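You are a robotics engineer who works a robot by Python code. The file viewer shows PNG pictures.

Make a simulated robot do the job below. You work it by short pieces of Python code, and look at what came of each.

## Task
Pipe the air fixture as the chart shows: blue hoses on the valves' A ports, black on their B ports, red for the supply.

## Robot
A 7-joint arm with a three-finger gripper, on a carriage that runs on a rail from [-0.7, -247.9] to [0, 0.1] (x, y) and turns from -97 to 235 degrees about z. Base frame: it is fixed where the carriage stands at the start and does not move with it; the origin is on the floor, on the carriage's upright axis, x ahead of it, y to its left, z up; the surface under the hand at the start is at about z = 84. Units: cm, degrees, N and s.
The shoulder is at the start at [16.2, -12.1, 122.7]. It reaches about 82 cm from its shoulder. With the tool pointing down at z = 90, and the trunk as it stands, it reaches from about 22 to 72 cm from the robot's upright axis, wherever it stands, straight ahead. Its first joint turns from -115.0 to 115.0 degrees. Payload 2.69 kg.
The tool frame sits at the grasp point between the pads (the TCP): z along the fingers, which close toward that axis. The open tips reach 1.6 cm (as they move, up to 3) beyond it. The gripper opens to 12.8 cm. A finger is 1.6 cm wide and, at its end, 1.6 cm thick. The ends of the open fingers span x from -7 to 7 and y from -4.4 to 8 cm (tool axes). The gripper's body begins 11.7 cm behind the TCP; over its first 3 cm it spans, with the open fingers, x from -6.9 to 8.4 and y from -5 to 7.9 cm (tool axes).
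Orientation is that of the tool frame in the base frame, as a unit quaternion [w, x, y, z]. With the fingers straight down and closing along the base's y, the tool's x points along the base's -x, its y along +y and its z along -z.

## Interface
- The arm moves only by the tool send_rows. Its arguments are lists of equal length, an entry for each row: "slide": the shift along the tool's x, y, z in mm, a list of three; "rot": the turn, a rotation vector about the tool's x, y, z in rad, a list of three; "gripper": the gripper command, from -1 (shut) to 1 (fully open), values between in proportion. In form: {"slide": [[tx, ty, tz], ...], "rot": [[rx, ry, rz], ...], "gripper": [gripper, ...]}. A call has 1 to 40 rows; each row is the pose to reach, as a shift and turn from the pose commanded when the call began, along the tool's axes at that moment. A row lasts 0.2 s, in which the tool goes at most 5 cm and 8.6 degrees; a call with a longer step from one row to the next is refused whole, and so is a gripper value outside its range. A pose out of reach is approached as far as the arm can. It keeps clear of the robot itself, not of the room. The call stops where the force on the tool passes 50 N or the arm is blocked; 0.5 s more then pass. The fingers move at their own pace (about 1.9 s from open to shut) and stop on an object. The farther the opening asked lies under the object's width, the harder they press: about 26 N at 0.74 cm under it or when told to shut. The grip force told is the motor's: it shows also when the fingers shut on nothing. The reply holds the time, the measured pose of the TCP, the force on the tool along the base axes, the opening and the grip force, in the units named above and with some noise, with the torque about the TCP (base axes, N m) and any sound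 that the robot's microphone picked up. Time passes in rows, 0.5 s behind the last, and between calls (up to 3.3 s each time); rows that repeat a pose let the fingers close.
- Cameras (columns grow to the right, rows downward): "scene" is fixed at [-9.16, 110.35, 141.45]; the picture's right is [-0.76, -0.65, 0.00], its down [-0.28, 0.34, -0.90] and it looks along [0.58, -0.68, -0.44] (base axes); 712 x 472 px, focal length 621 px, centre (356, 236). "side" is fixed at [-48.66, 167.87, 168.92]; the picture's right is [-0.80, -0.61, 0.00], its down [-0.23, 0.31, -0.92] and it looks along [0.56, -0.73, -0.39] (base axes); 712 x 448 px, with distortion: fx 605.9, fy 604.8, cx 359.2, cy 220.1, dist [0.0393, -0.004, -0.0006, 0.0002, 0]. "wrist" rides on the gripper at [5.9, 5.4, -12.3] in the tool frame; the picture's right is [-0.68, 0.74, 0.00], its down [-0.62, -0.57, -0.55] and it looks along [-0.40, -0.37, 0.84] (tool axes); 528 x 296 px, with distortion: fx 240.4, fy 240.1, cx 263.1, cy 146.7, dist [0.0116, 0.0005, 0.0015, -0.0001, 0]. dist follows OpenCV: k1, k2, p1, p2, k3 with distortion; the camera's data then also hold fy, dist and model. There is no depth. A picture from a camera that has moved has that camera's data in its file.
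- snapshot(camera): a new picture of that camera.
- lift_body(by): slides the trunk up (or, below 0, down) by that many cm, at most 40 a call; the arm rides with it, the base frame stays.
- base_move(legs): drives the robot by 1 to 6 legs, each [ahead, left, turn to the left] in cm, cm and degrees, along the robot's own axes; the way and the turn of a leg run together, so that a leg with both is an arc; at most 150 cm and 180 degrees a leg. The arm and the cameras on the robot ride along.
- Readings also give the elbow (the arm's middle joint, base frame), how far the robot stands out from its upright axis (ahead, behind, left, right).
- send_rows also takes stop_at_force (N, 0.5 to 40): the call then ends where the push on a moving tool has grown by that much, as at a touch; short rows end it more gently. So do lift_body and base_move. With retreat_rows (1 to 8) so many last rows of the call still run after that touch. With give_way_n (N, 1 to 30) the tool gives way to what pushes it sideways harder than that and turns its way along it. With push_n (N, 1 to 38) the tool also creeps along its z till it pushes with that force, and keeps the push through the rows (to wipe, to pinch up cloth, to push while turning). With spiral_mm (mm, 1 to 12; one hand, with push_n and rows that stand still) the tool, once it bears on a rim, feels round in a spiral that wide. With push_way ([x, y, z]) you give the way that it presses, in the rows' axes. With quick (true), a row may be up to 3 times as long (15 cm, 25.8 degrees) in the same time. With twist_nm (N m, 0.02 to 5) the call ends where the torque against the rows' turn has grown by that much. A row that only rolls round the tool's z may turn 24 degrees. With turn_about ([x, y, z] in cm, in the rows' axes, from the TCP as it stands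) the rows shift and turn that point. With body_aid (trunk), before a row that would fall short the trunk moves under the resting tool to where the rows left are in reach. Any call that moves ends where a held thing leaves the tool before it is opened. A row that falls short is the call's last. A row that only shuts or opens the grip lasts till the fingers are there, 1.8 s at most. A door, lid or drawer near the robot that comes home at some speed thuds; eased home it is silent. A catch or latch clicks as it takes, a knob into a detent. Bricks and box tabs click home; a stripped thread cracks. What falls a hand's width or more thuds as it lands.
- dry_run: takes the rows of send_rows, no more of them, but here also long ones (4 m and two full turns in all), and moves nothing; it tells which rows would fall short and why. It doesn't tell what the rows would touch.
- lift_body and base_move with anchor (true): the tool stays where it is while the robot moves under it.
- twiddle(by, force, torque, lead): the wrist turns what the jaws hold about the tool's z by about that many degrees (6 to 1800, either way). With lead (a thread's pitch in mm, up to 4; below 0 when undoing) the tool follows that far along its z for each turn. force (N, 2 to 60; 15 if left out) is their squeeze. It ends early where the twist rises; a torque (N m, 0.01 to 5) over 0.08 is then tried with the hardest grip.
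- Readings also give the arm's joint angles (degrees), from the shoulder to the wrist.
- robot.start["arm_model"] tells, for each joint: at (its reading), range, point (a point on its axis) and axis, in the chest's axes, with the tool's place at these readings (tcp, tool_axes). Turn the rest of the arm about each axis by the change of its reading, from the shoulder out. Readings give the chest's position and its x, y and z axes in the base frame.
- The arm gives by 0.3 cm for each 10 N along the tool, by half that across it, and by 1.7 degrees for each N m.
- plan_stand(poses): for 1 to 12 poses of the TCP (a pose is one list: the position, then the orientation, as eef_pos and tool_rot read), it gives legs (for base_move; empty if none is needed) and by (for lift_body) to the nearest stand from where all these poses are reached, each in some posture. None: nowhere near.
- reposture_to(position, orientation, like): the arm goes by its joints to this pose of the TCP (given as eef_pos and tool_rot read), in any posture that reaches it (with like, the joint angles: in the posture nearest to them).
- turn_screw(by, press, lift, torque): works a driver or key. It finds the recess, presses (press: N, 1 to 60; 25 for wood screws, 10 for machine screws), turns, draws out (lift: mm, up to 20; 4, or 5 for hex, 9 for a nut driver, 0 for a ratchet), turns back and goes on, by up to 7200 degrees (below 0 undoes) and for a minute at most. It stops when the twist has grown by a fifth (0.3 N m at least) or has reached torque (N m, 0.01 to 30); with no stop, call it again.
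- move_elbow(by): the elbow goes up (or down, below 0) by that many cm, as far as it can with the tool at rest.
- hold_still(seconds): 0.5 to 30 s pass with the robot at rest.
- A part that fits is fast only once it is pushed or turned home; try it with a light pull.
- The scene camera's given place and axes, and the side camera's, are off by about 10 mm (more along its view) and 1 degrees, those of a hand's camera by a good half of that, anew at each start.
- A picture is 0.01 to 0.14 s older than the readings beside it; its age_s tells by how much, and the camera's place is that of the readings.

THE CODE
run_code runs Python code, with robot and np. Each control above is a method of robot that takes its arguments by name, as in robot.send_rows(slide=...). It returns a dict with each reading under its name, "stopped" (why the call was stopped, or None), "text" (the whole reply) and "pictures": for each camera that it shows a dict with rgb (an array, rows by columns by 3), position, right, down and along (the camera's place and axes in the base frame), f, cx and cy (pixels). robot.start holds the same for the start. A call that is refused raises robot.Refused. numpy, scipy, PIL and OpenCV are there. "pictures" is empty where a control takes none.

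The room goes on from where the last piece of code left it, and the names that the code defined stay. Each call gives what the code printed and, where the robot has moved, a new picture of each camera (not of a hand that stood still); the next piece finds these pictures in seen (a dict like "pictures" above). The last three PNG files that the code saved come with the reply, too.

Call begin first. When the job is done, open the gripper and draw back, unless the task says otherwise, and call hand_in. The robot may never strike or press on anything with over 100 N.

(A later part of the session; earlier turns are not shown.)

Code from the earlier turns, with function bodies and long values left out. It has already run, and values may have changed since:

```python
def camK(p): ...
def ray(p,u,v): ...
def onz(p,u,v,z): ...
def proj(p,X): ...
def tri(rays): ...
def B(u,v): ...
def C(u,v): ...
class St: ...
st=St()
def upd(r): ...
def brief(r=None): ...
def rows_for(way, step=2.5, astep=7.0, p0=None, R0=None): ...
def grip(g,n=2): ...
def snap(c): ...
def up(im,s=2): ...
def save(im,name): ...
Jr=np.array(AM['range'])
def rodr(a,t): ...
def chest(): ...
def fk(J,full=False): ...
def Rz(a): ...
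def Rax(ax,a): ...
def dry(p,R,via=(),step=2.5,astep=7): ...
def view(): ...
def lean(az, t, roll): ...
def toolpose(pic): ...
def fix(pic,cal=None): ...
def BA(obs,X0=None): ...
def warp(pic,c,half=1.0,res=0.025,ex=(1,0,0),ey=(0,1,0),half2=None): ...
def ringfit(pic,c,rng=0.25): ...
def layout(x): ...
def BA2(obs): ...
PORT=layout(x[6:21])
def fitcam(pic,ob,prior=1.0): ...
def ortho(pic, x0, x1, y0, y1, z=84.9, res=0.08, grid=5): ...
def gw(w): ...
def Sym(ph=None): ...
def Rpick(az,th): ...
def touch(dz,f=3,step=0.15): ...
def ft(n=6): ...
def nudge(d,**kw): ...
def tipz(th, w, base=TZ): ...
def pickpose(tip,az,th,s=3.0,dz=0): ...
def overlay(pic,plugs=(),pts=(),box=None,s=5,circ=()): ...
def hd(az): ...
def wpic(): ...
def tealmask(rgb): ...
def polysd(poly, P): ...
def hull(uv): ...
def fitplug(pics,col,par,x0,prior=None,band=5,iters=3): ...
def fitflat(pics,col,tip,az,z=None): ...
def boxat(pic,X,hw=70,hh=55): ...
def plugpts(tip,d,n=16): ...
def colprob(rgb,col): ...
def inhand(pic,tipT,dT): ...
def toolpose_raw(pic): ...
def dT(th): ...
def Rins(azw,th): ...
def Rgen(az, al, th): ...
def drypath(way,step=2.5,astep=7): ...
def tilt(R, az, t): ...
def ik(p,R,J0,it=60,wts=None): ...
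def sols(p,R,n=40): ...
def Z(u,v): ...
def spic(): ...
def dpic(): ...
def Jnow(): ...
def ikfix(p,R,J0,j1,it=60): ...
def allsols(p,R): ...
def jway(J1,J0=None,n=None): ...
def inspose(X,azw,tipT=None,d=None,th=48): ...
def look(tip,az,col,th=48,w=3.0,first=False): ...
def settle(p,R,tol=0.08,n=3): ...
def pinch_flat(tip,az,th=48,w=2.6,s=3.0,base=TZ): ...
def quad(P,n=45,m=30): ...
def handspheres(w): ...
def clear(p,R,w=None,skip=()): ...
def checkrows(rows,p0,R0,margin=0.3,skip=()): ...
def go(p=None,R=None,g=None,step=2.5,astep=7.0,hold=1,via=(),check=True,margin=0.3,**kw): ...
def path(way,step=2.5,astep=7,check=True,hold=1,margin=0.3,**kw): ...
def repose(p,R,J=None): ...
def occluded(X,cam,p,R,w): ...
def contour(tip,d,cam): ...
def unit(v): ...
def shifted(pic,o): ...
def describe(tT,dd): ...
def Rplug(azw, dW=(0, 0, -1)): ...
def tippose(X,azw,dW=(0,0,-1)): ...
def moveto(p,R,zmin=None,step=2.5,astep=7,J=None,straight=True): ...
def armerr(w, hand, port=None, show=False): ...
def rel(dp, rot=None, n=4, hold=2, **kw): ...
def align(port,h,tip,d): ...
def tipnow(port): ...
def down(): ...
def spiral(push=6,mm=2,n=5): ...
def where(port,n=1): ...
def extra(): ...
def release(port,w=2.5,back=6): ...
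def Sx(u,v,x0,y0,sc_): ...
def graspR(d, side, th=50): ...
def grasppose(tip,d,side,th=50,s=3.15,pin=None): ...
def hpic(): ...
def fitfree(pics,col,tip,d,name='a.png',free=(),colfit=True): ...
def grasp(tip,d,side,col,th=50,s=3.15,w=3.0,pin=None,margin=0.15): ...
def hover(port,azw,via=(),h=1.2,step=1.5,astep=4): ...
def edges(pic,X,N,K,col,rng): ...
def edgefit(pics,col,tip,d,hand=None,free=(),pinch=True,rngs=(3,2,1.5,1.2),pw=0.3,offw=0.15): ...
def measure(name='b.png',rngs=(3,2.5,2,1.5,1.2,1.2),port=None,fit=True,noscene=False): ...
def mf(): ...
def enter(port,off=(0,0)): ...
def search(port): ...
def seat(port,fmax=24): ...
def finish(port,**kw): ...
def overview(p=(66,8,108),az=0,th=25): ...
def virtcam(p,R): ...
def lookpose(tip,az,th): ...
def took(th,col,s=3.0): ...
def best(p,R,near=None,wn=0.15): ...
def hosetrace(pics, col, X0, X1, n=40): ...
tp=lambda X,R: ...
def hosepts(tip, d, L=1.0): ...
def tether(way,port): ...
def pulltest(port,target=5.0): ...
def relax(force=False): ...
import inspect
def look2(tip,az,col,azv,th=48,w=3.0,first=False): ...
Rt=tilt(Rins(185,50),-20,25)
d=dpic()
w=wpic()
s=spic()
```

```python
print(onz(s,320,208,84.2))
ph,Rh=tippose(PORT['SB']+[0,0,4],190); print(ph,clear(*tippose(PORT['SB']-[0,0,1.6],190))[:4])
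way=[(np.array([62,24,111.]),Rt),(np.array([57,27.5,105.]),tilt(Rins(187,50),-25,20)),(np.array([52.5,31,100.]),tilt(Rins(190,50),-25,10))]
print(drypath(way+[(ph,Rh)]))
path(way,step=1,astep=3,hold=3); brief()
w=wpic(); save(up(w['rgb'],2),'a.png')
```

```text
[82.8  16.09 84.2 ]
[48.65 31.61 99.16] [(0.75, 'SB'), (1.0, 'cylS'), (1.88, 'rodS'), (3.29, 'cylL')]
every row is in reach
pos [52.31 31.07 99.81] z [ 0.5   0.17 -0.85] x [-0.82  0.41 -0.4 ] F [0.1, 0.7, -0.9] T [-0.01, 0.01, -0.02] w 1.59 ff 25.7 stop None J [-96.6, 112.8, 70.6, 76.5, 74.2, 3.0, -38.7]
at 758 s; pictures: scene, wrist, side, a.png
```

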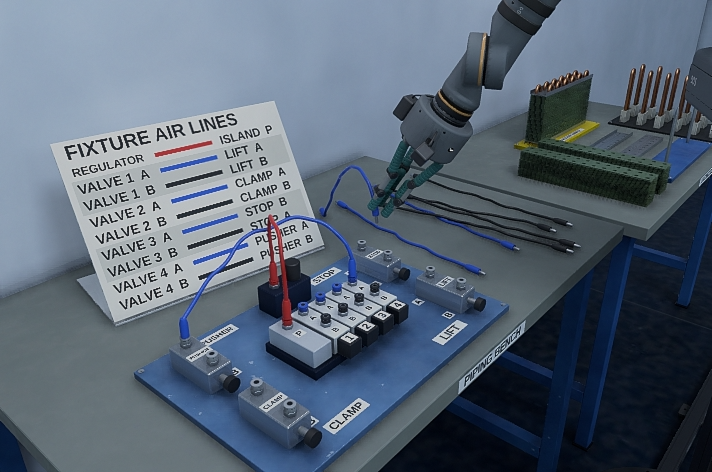

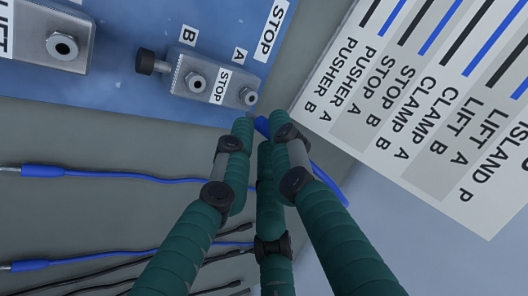

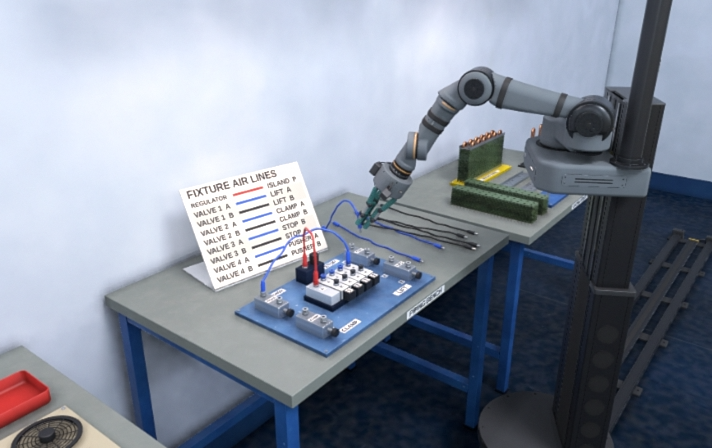

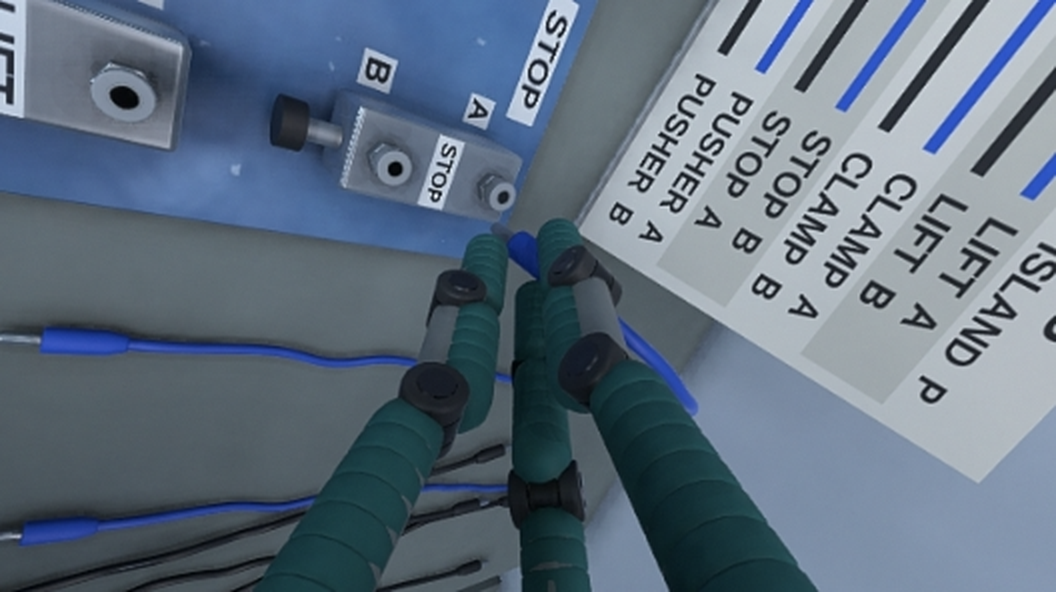

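```python
for a in (180,190,205,220):
    ph,Rh=tippose(PORT['SB']+[0,0,1],a); print(a,best(ph,Rh,wn=0),clear(*tippose(PORT['SB']-[0,0,1.6],a))[:4])
ph,Rh=tippose(PORT['SB']+[0,0,7],195); J=best(ph,Rh,wn=0); print(J)
way=jway(J); print(np.array([a for a,b in way])[::2])
```

```text
180 [  0.   -30.02  71.62 126.76  61.98 -59.82  66.7 ] [(0.75, 'SB'), (1.01, 'cylS'), (1.88, 'rodS'), (3.23, 'LA')]
190 [-60.    69.61  70.94 118.86  24.67 -58.02  47.93] [(0.75, 'SB'), (1.0, 'cylS'), (1.88, 'rodS'), (3.29, 'cylL')]
205 [-60.    80.6   70.93 118.38   2.46 -57.28  42.08] [(0.75, 'SB'), (0.99, 'cylS'), (1.88, 'rodS'), (3.51, 'cylL')]
220 [-30.    54.6   72.36 130.3   -5.19 -70.39  34.98] [(0.75, 'SB'), (0.98, 'cylS'), (1.92, 'rodS'), (4.07, 'cylL')]
[-60.    73.28  58.45 127.03  16.01 -53.03  44.32]
[[ 51.37  29.19  98.83]
 [ 50.37  26.28  98.31]
 [ 50.27  25.18  99.  ]
 [ 50.35  26.24 100.16]
 [ 49.63  29.3  101.44]]
at 758 s; pictures: none, as the robot has not moved
```

```python
go(st.p+[1,0,3],step=1)
ph,Rh=tippose(PORT['SB']+[1,0,8.5],195); repose(ph,Rh); brief(); print(st.r['elbow'])
tip,d=hover('SB',195)
```

```text
Traceback (most recent call last):
  File "code112", line 2, in <module>
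    ph,Rh=tippose(PORT['SB']+[1,0,8.5],195); repose(ph,Rh); brief(); print(st.r['elbow'])
                                             ~~~~~~^^^^^^^
  File "code36", line 57, in repose
    r=upd(robot.reposture_to(position=list(map(float,p)),orientation=list(map(float,R2q(R))),like=list(map(float,J))))
          ~~~~~~~~~~~~~~~~~~^^^^^^^^^^^^^^^^^^^^^^^^^^^^^^^^^^^^^^^^^^^^^^^^^^^^^^^^^^^^^^^^^^^^^^^^^^^^^^^^^^^^^^^^^
Refused: it found no way there; nothing moved
at 764 s; pictures: scene, wrist, side
```

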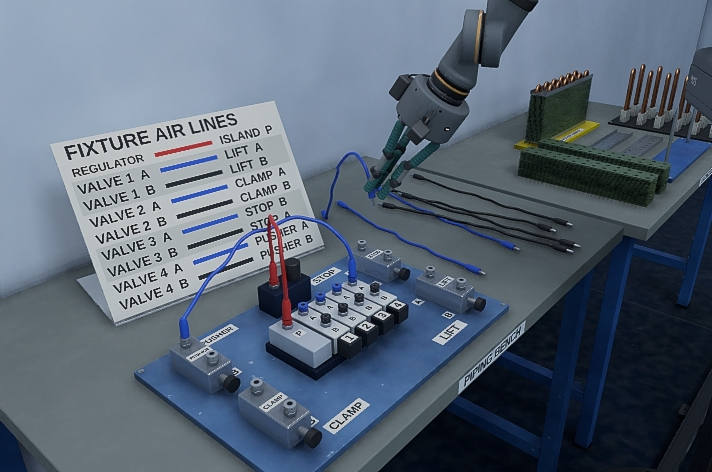

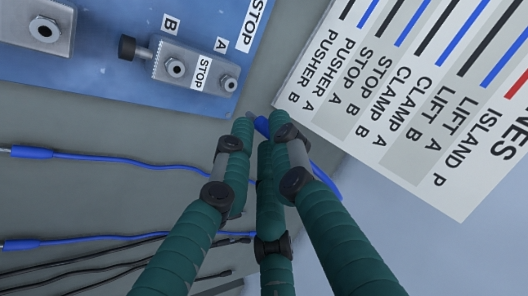

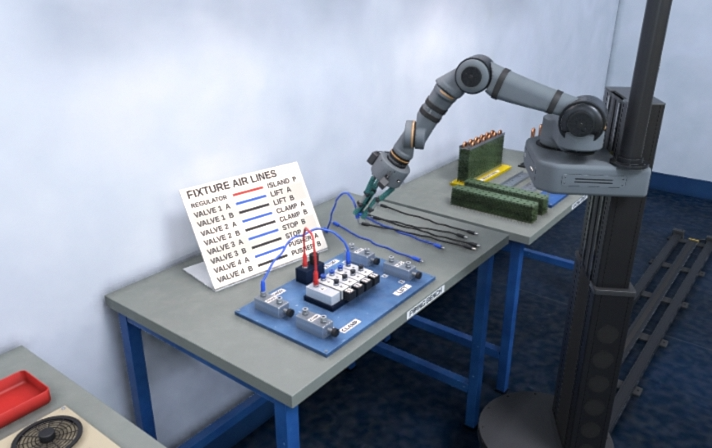

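```python
brief()
for a in (170,180,190,205,220,240):
    way=[tippose(PORT['SB']+[0,0,h],a) for h in (6,1,-2)]
    print(a,drypath(way,1.5,4)[:330])
```

```text
pos [ 53.22  31.06 102.92] z [ 0.5   0.17 -0.85] x [-0.82  0.41 -0.4 ] F [-0.2, -0.3, -0.5] T [0.04, 0.07, 0.01] w 1.59 ff 26.0 stop None J [-90.2, 107.6, 64.6, 82.4, 72.3, 3.8, -38.2]
170 every row is in reach
180 every row is in reach
190 every row is in reach
205 every row is in reach
220 every row is in reach
240 every row is in reach
at 767 s; pictures: scene, wrist, side
```

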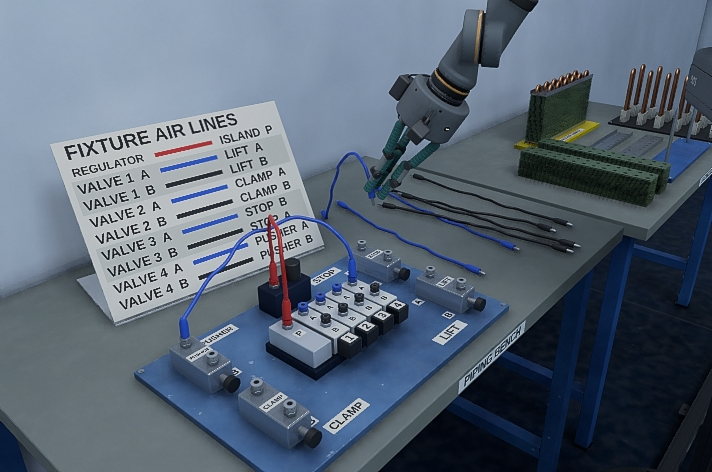

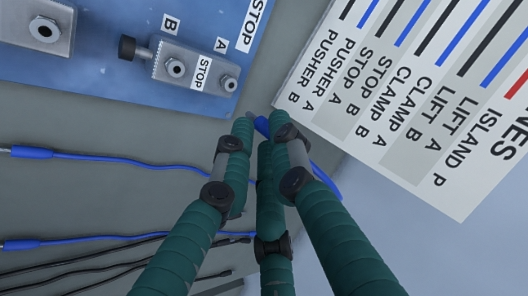

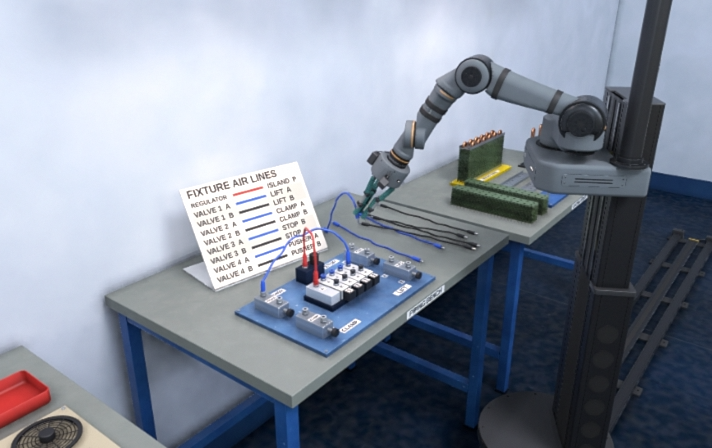

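```python
go(*tippose(PORT['SB']+[0,0,6],205),step=1,astep=3); brief()
tip,d=hover('SB',205)
```

```text
pos [ 48.99  30.98 101.15] z [ 0.59  0.27 -0.77] x [-0.81  0.17 -0.56] F [-0.1, -1.0, 0.7] T [-0.01, 0.06, 0.01] w 1.59 ff 26.2 stop None J [-94.0, 112.6, 65.8, 99.1, 153.4, 29.7, -150.4]
seated clearance [(0.75, 'SB'), (0.99, 'cylS'), (1.88, 'rodS')]
pos [48.98 30.99 96.34] z [ 0.58  0.27 -0.77] x [-0.81  0.18 -0.55] F [-0.2, 0.3, 0.3] T [0.01, -0.01, -0.03] w 1.59 ff 25.2 stop None J [-92.1, 111.1, 74.2, 94.4, 153.2, 33.6, -152.6]
th 43.7 yaw -1.3 tip(sym) [-0.06  1.45  4.94]  s 3.14  cross z 2.78 x 0.01 | scene off [-0.04 -0.04] | arm err [-0.09  0.04 -0.01] ['LA', 'SB'] | d [-0.11 -0.02 -0.99] | tip [-0.36  0.    1.29]
at 773 s; pictures: scene, wrist, side, b.png
```

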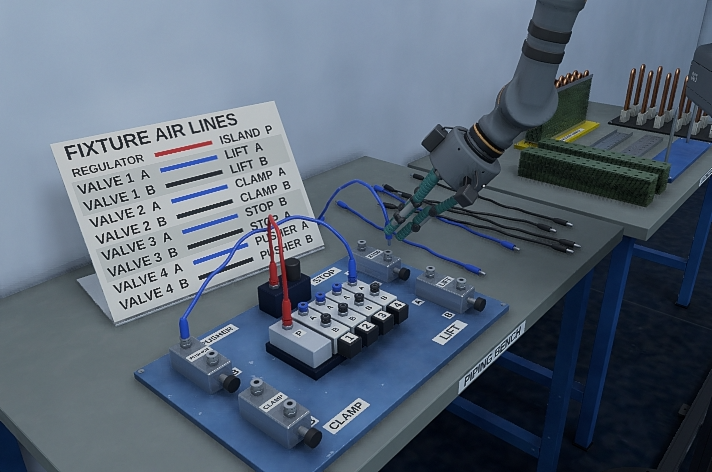

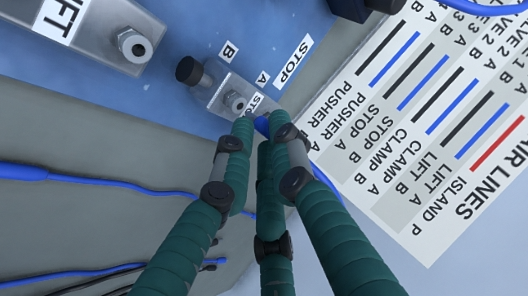

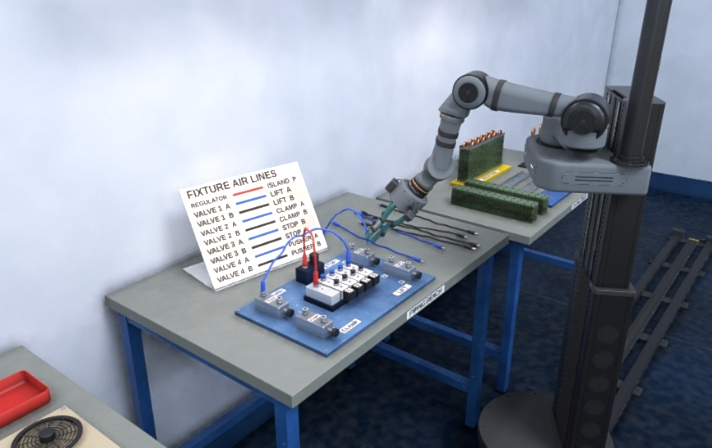

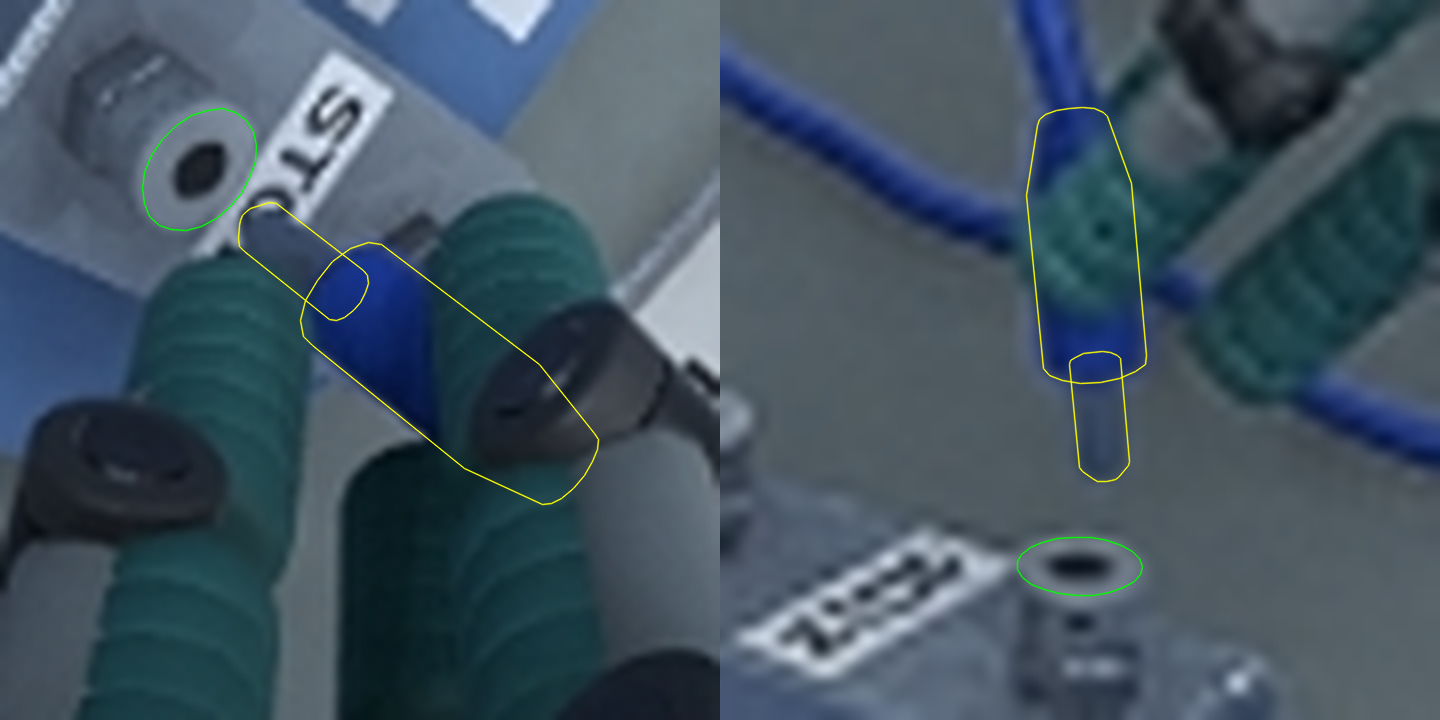

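```python
print(Jr.T)
align('SB',0.9,tip,d); brief(); tip,d=measure(port='SB')
```

```text
[[-112. -135.  -18.    2. -164. -164. -172.]
 [ 112.  135.  155.  147.  164.  164.  172.]]
pos [48.57 30.91 95.71] z [ 0.66  0.29 -0.69] x [-0.75  0.19 -0.64] F [-0.3, 0.3, 0.4] T [-0.02, 0.01, 0.03] w 1.59 ff 26.0 stop None J [-93.9, 112.7, 78.3, 96.2, 154.7, 47.5, -162.8]
th 45.0 yaw 0.4 tip(sym) [0.02 1.41 5.01]  s 3.15  cross z 2.78 x -0.00 | scene off [-0.01 -0.04] | arm err [-0.1  -0.    0.05] ['LA', 'SB'] | d [ 0.03 -0.02 -1.  ] | tip [ 0.05 -0.14  0.82]
at 778 s; pictures: scene, wrist, side, b.png
```

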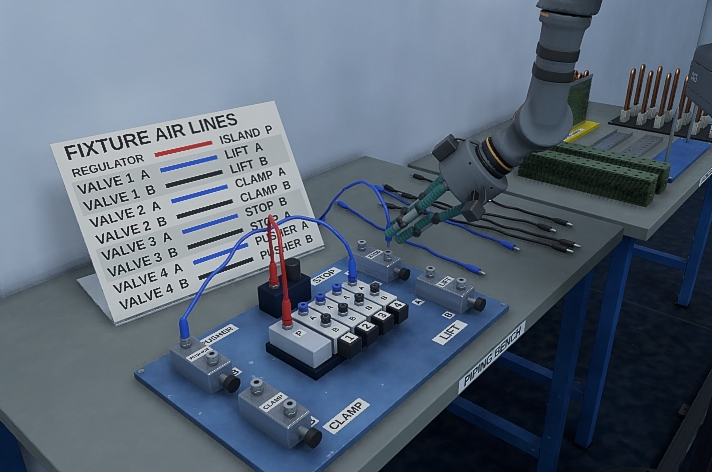

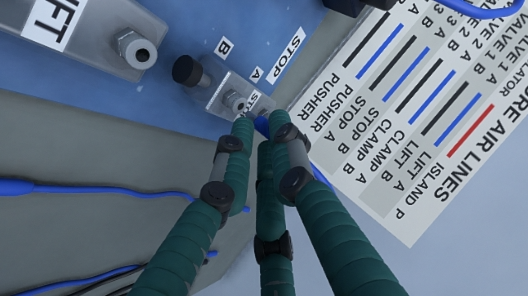

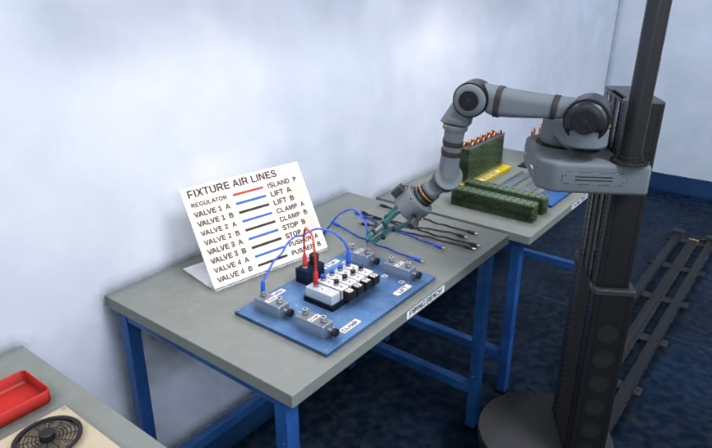

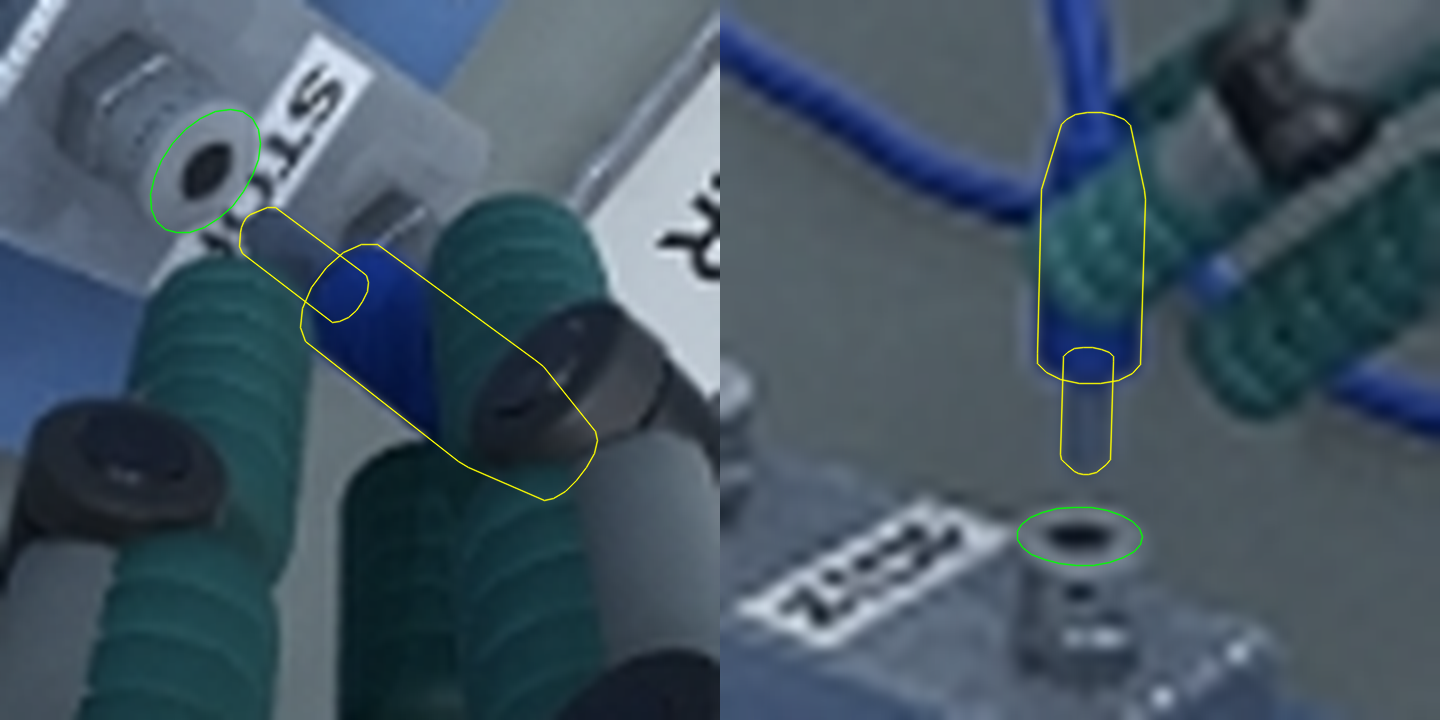

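```python
align('SB',0.8,tip,d); tip,d=measure(port='SB')
print(drypath([(st.p-[0,0,3],st.R)],0.5))
ok=finish('SB')
```

```text
th 44.5 yaw 0.1 tip(sym) [-0.    1.43  4.98]  s 3.16  cross z 2.76 x -0.01 | scene off [ 0.01 -0.04] | arm err [0.13 0.07 0.02] ['LA', 'SB'] | d [-0.  0. -1.] | tip [-0.    0.04  0.87]
every row is in reach
aligned [-0.03  0.    0.33]
  [-0.01 -0.02  0.08] [-0.69  0.04 -0.17]
  [ 0.03  0.02 -0.1 ] [ 0.05  0.51 -0.44]
  [ 0.04  0.   -0.33] [-0.48 -0.09 -0.08]
  [ 0.01  0.01 -0.39] [-0.31  0.21  2.15]
  [ 0.05  0.   -0.55] [0.07 0.23 4.08]
in at (0, 0)
  [ 0.02  0.01 -0.7 ] [-0.28  0.36  4.2 ] 1.59 []
  [-0.03  0.02 -0.79] [-1.23  0.29  4.95] 1.59 []
  [ 0.07  0.01 -0.92] [-1.01  0.48  7.08] 1.59 []
  [ 0.17  0.01 -1.07] [-0.21  0.53 10.79] 1.59 []
  [ 0.1   0.02 -1.01] [-0.65  0.29 13.78] 1.59 []
  [ 0.18  0.02 -1.09] [-1.36  0.21 16.22] 1.59 []
  [ 0.15  0.04 -1.49] [-0.48  0.   13.93] 1.59 ['heard: snap']
th 44.5 yaw 0.1 tip(sym) [-0.    1.43  4.98]  s 3.16  cross z 2.76 x -0.01 | scene off [0. 0.] | arm err [ 0.    0.05 -0.01] ['LA'] | d [ 0.01  0.01 -1.  ] | tip [ 0.15  0.04 -1.49]
unloaded [ 0.09 -0.   -1.49] [2.39 0.24 2.7 ]
pull [ 0.06 -0.05 -1.56] [ 1.16 -0.42 -6.34] []
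holds True
open 2.48 [-0.24, -0.23, -0.48] []
pos [45.04 29.06 97.52] z [ 0.64  0.31 -0.71] x [-0.77  0.2  -0.61] F [-0.6, 0.8, 0.2] T [-0.01, -0.02, -0.03] w 2.48 ff 0.1 stop None J [-94.5, 116.2, 75.1, 107.0, 149.2, 54.9, -164.8]
at 808 s; pictures: scene, wrist, side, b.png
```

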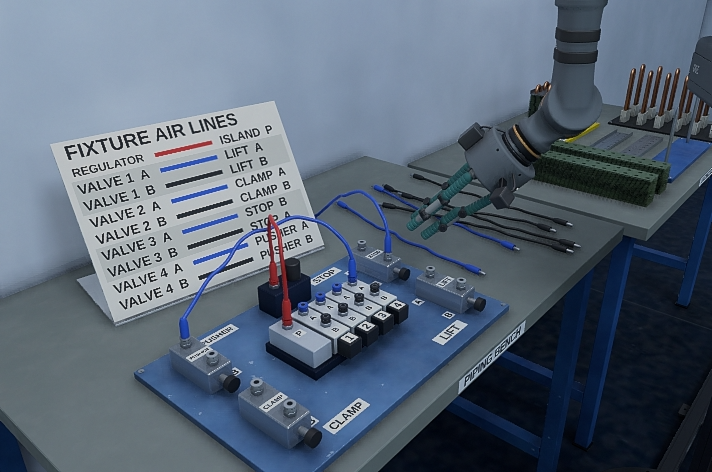

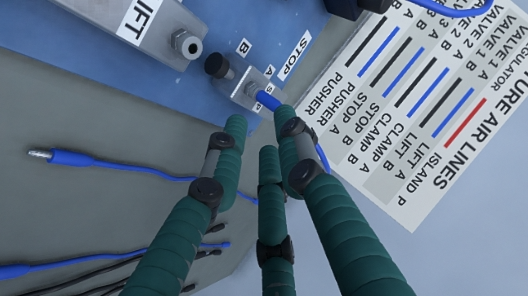

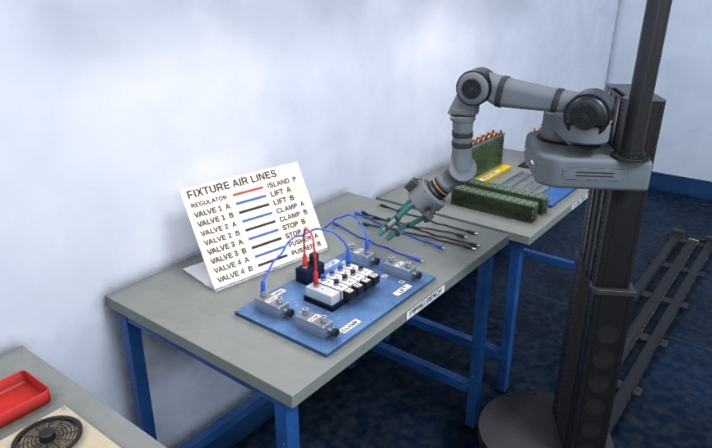

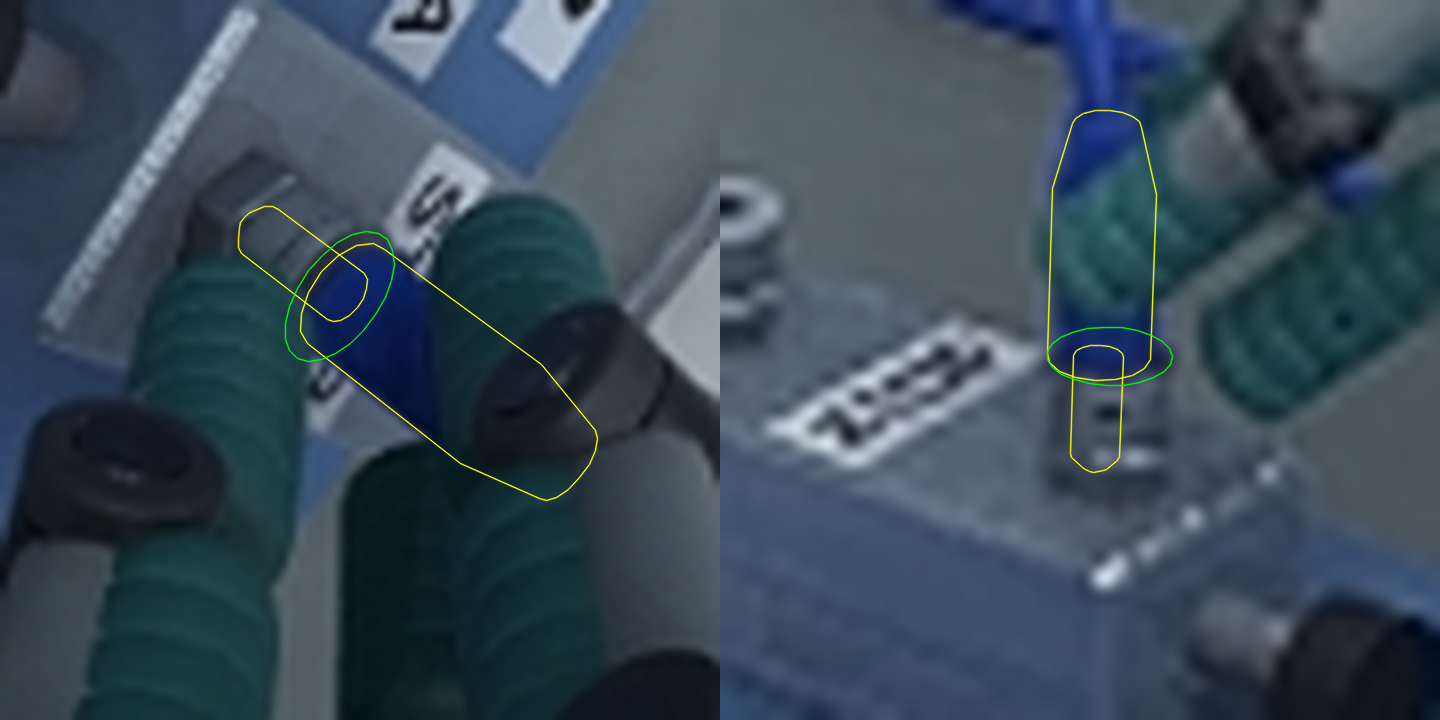

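```python
go([52,20,112],tilt(st.R,25,15),step=2); brief()
st.g=gw(3)
pt=np.array([66,12,110.]); Rt=Rpick(0,25); J=best(pt,Rt); print(J)
way=jway(J); print(np.array([a for a,b in way])[::3])
```

```text
pos [ 51.85  19.97 112.09] z [ 0.45  0.22 -0.86] x [-0.89  0.14 -0.43] F [-0.4, 0.1, -0.4] T [-0.02, -0.02, 0.01] w 2.48 ff 0.1 stop None J [-49.3, 87.9, 38.2, 122.6, 107.1, 20.1, -117.4]
[ 75.   -72.37  53.62  86.56 -39.96  23.96 -98.28]
[[ 53.62  21.35 111.91]
 [ 57.89  23.72 111.15]
 [ 60.85  23.45 110.15]
 [ 62.92  21.04 109.17]
 [ 64.42  17.48 108.52]
 [ 65.5   14.06 108.53]
 [ 66.02  12.12 109.46]]
at 810 s; pictures: scene, wrist, side
```

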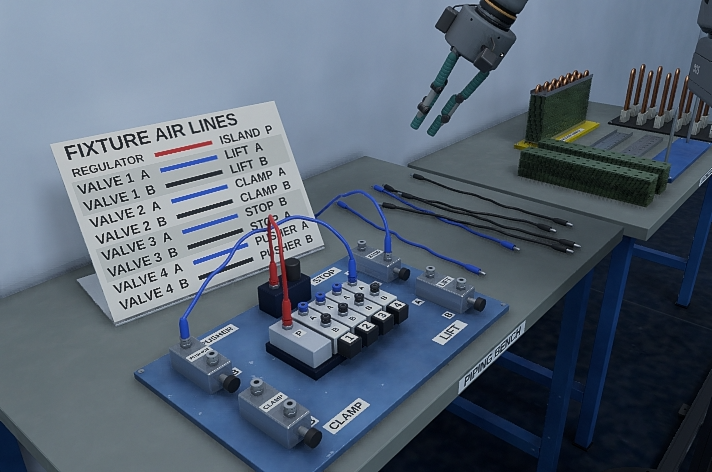

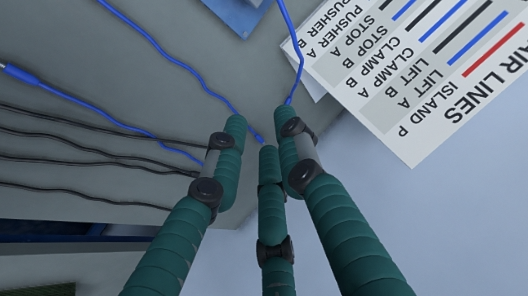

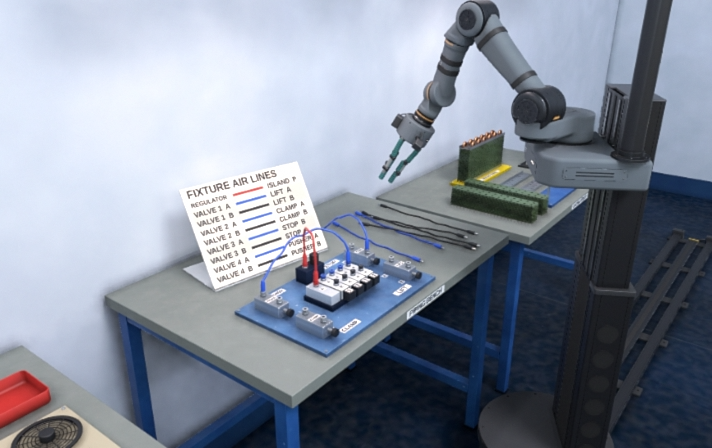

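```python
upd(robot.lift_body(by=-8,anchor=True)); brief()
pt=np.array([68,14,108.]); Rt=Rpick(-20,30); J=best(pt,Rt,wn=0.05); print(J)
way=jway(J); print(np.array([a for a,b in way])[::3])
repose(pt,Rt,J); brief()
w=hpic(); s=spic(); save(up(w['rgb'],2),'a.png'); save(ortho(w,60,92,5,35,z=84.5,res=0.04),'c.png')
```

```text
pos [ 51.9   19.96 112.16] z [ 0.45  0.22 -0.86] x [-0.89  0.14 -0.43] F [0.7, -0.5, -0.7] T [0.02, -0.02, 0.05] w 2.48 ff 0.0 stop None J [-25.8, 60.8, 16.7, 136.4, 85.4, 16.7, -89.6]
[ -30.     57.35   46.02   89.61  -41.15   22.96 -101.77]
[[ 52.64  20.37 111.83]
 [ 54.71  20.71 110.53]
 [ 57.05  19.74 109.05]
 [ 60.23  17.76 107.9 ]
 [ 64.54  15.38 107.57]]
pos [ 68.09  14.09 107.83] z [ 0.47 -0.17 -0.87] x [ 0.53 -0.73  0.43] F [0.2, -0.9, -0.5] T [0.0, 0.01, 0.04] w 2.48 ff 0.1 stop None J [-27.6, 54.6, 45.1, 90.9, -41.6, 22.9, -100.9]
at 815 s; pictures: scene, wrist, side, a.png, c.png
```

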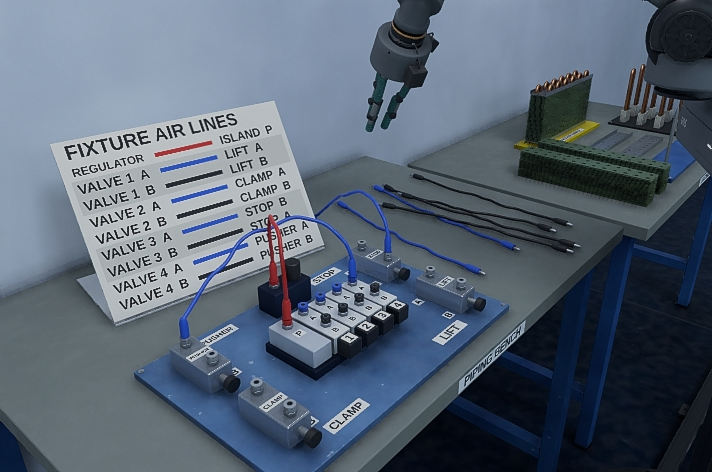

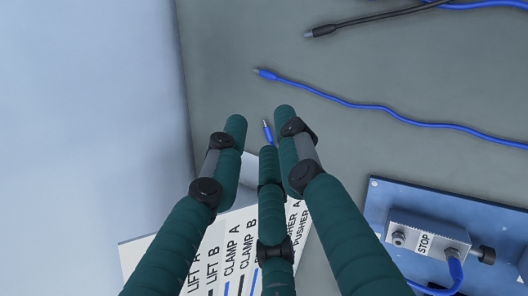

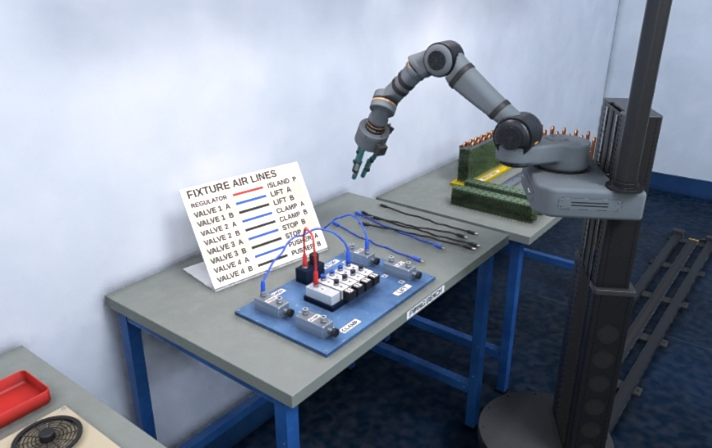

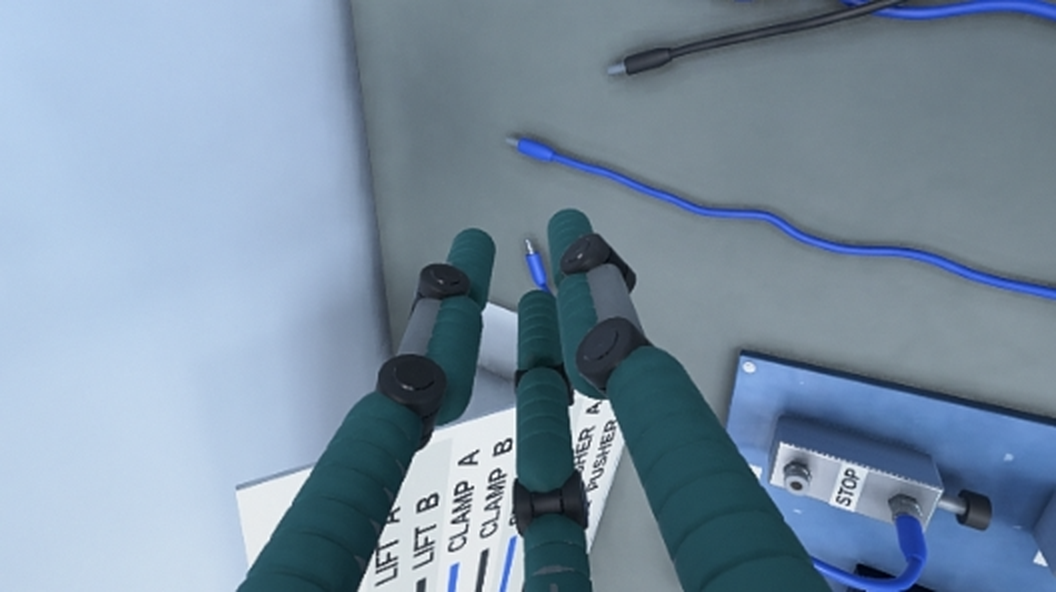

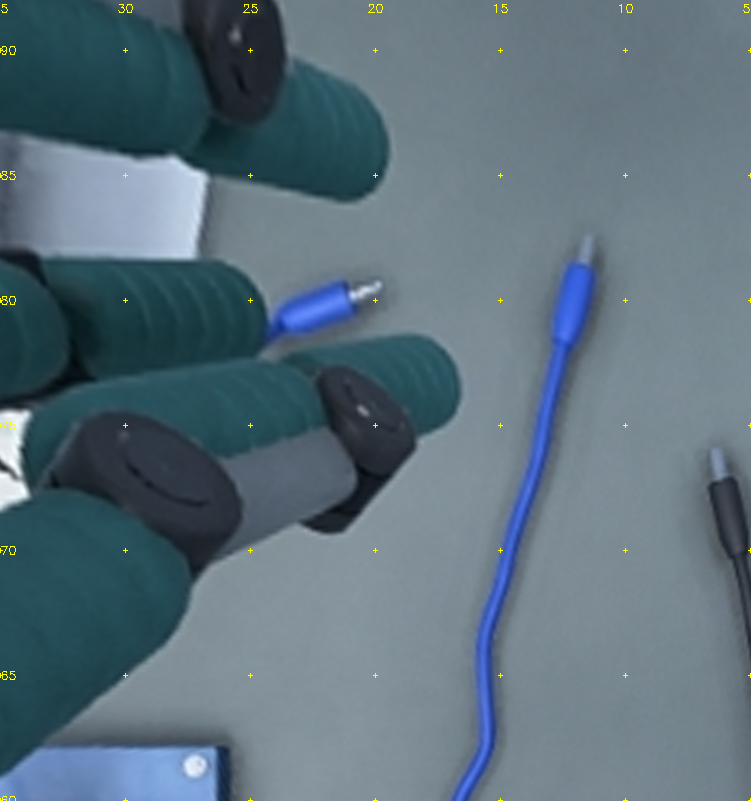

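```python
go([68,20,108],Rpick(10,30),g=gw(3),hold=2); brief()
w1=hpic(); s=spic()
go([70,20,104],Rpick(35,35),hold=2); brief()
w2=hpic()
save(np.vstack([up(w1['rgb'],2),up(w2['rgb'],2)]),'a.png'); save(np.hstack([ortho(w1,55,92,10,38,z=84.5,res=0.04),ortho(w2,55,92,10,38,z=84.5,res=0.04)]),'c.png')
```

```text
pos [ 67.93  19.86 108.1 ] z [ 0.49  0.08 -0.87] x [ 0.83 -0.36  0.44] F [0.8, 0.0, 0.3] T [-0.01, -0.02, -0.01] w 2.96 ff 0.1 stop None J [3.2, 15.3, 36.4, 109.9, -19.4, 4.3, -131.3]
pos [ 69.86  20.07 104.06] z [ 0.47  0.33 -0.82] x [ 0.87 -0.    0.5 ] F [0.3, 0.1, 0.6] T [0.02, -0.02, 0.02] w 2.96 ff 0.1 stop None J [38.1, -23.1, 46.8, 105.2, -60.1, -14.4, -99.3]
at 819 s; pictures: scene, wrist, side, a.png, c.png
```

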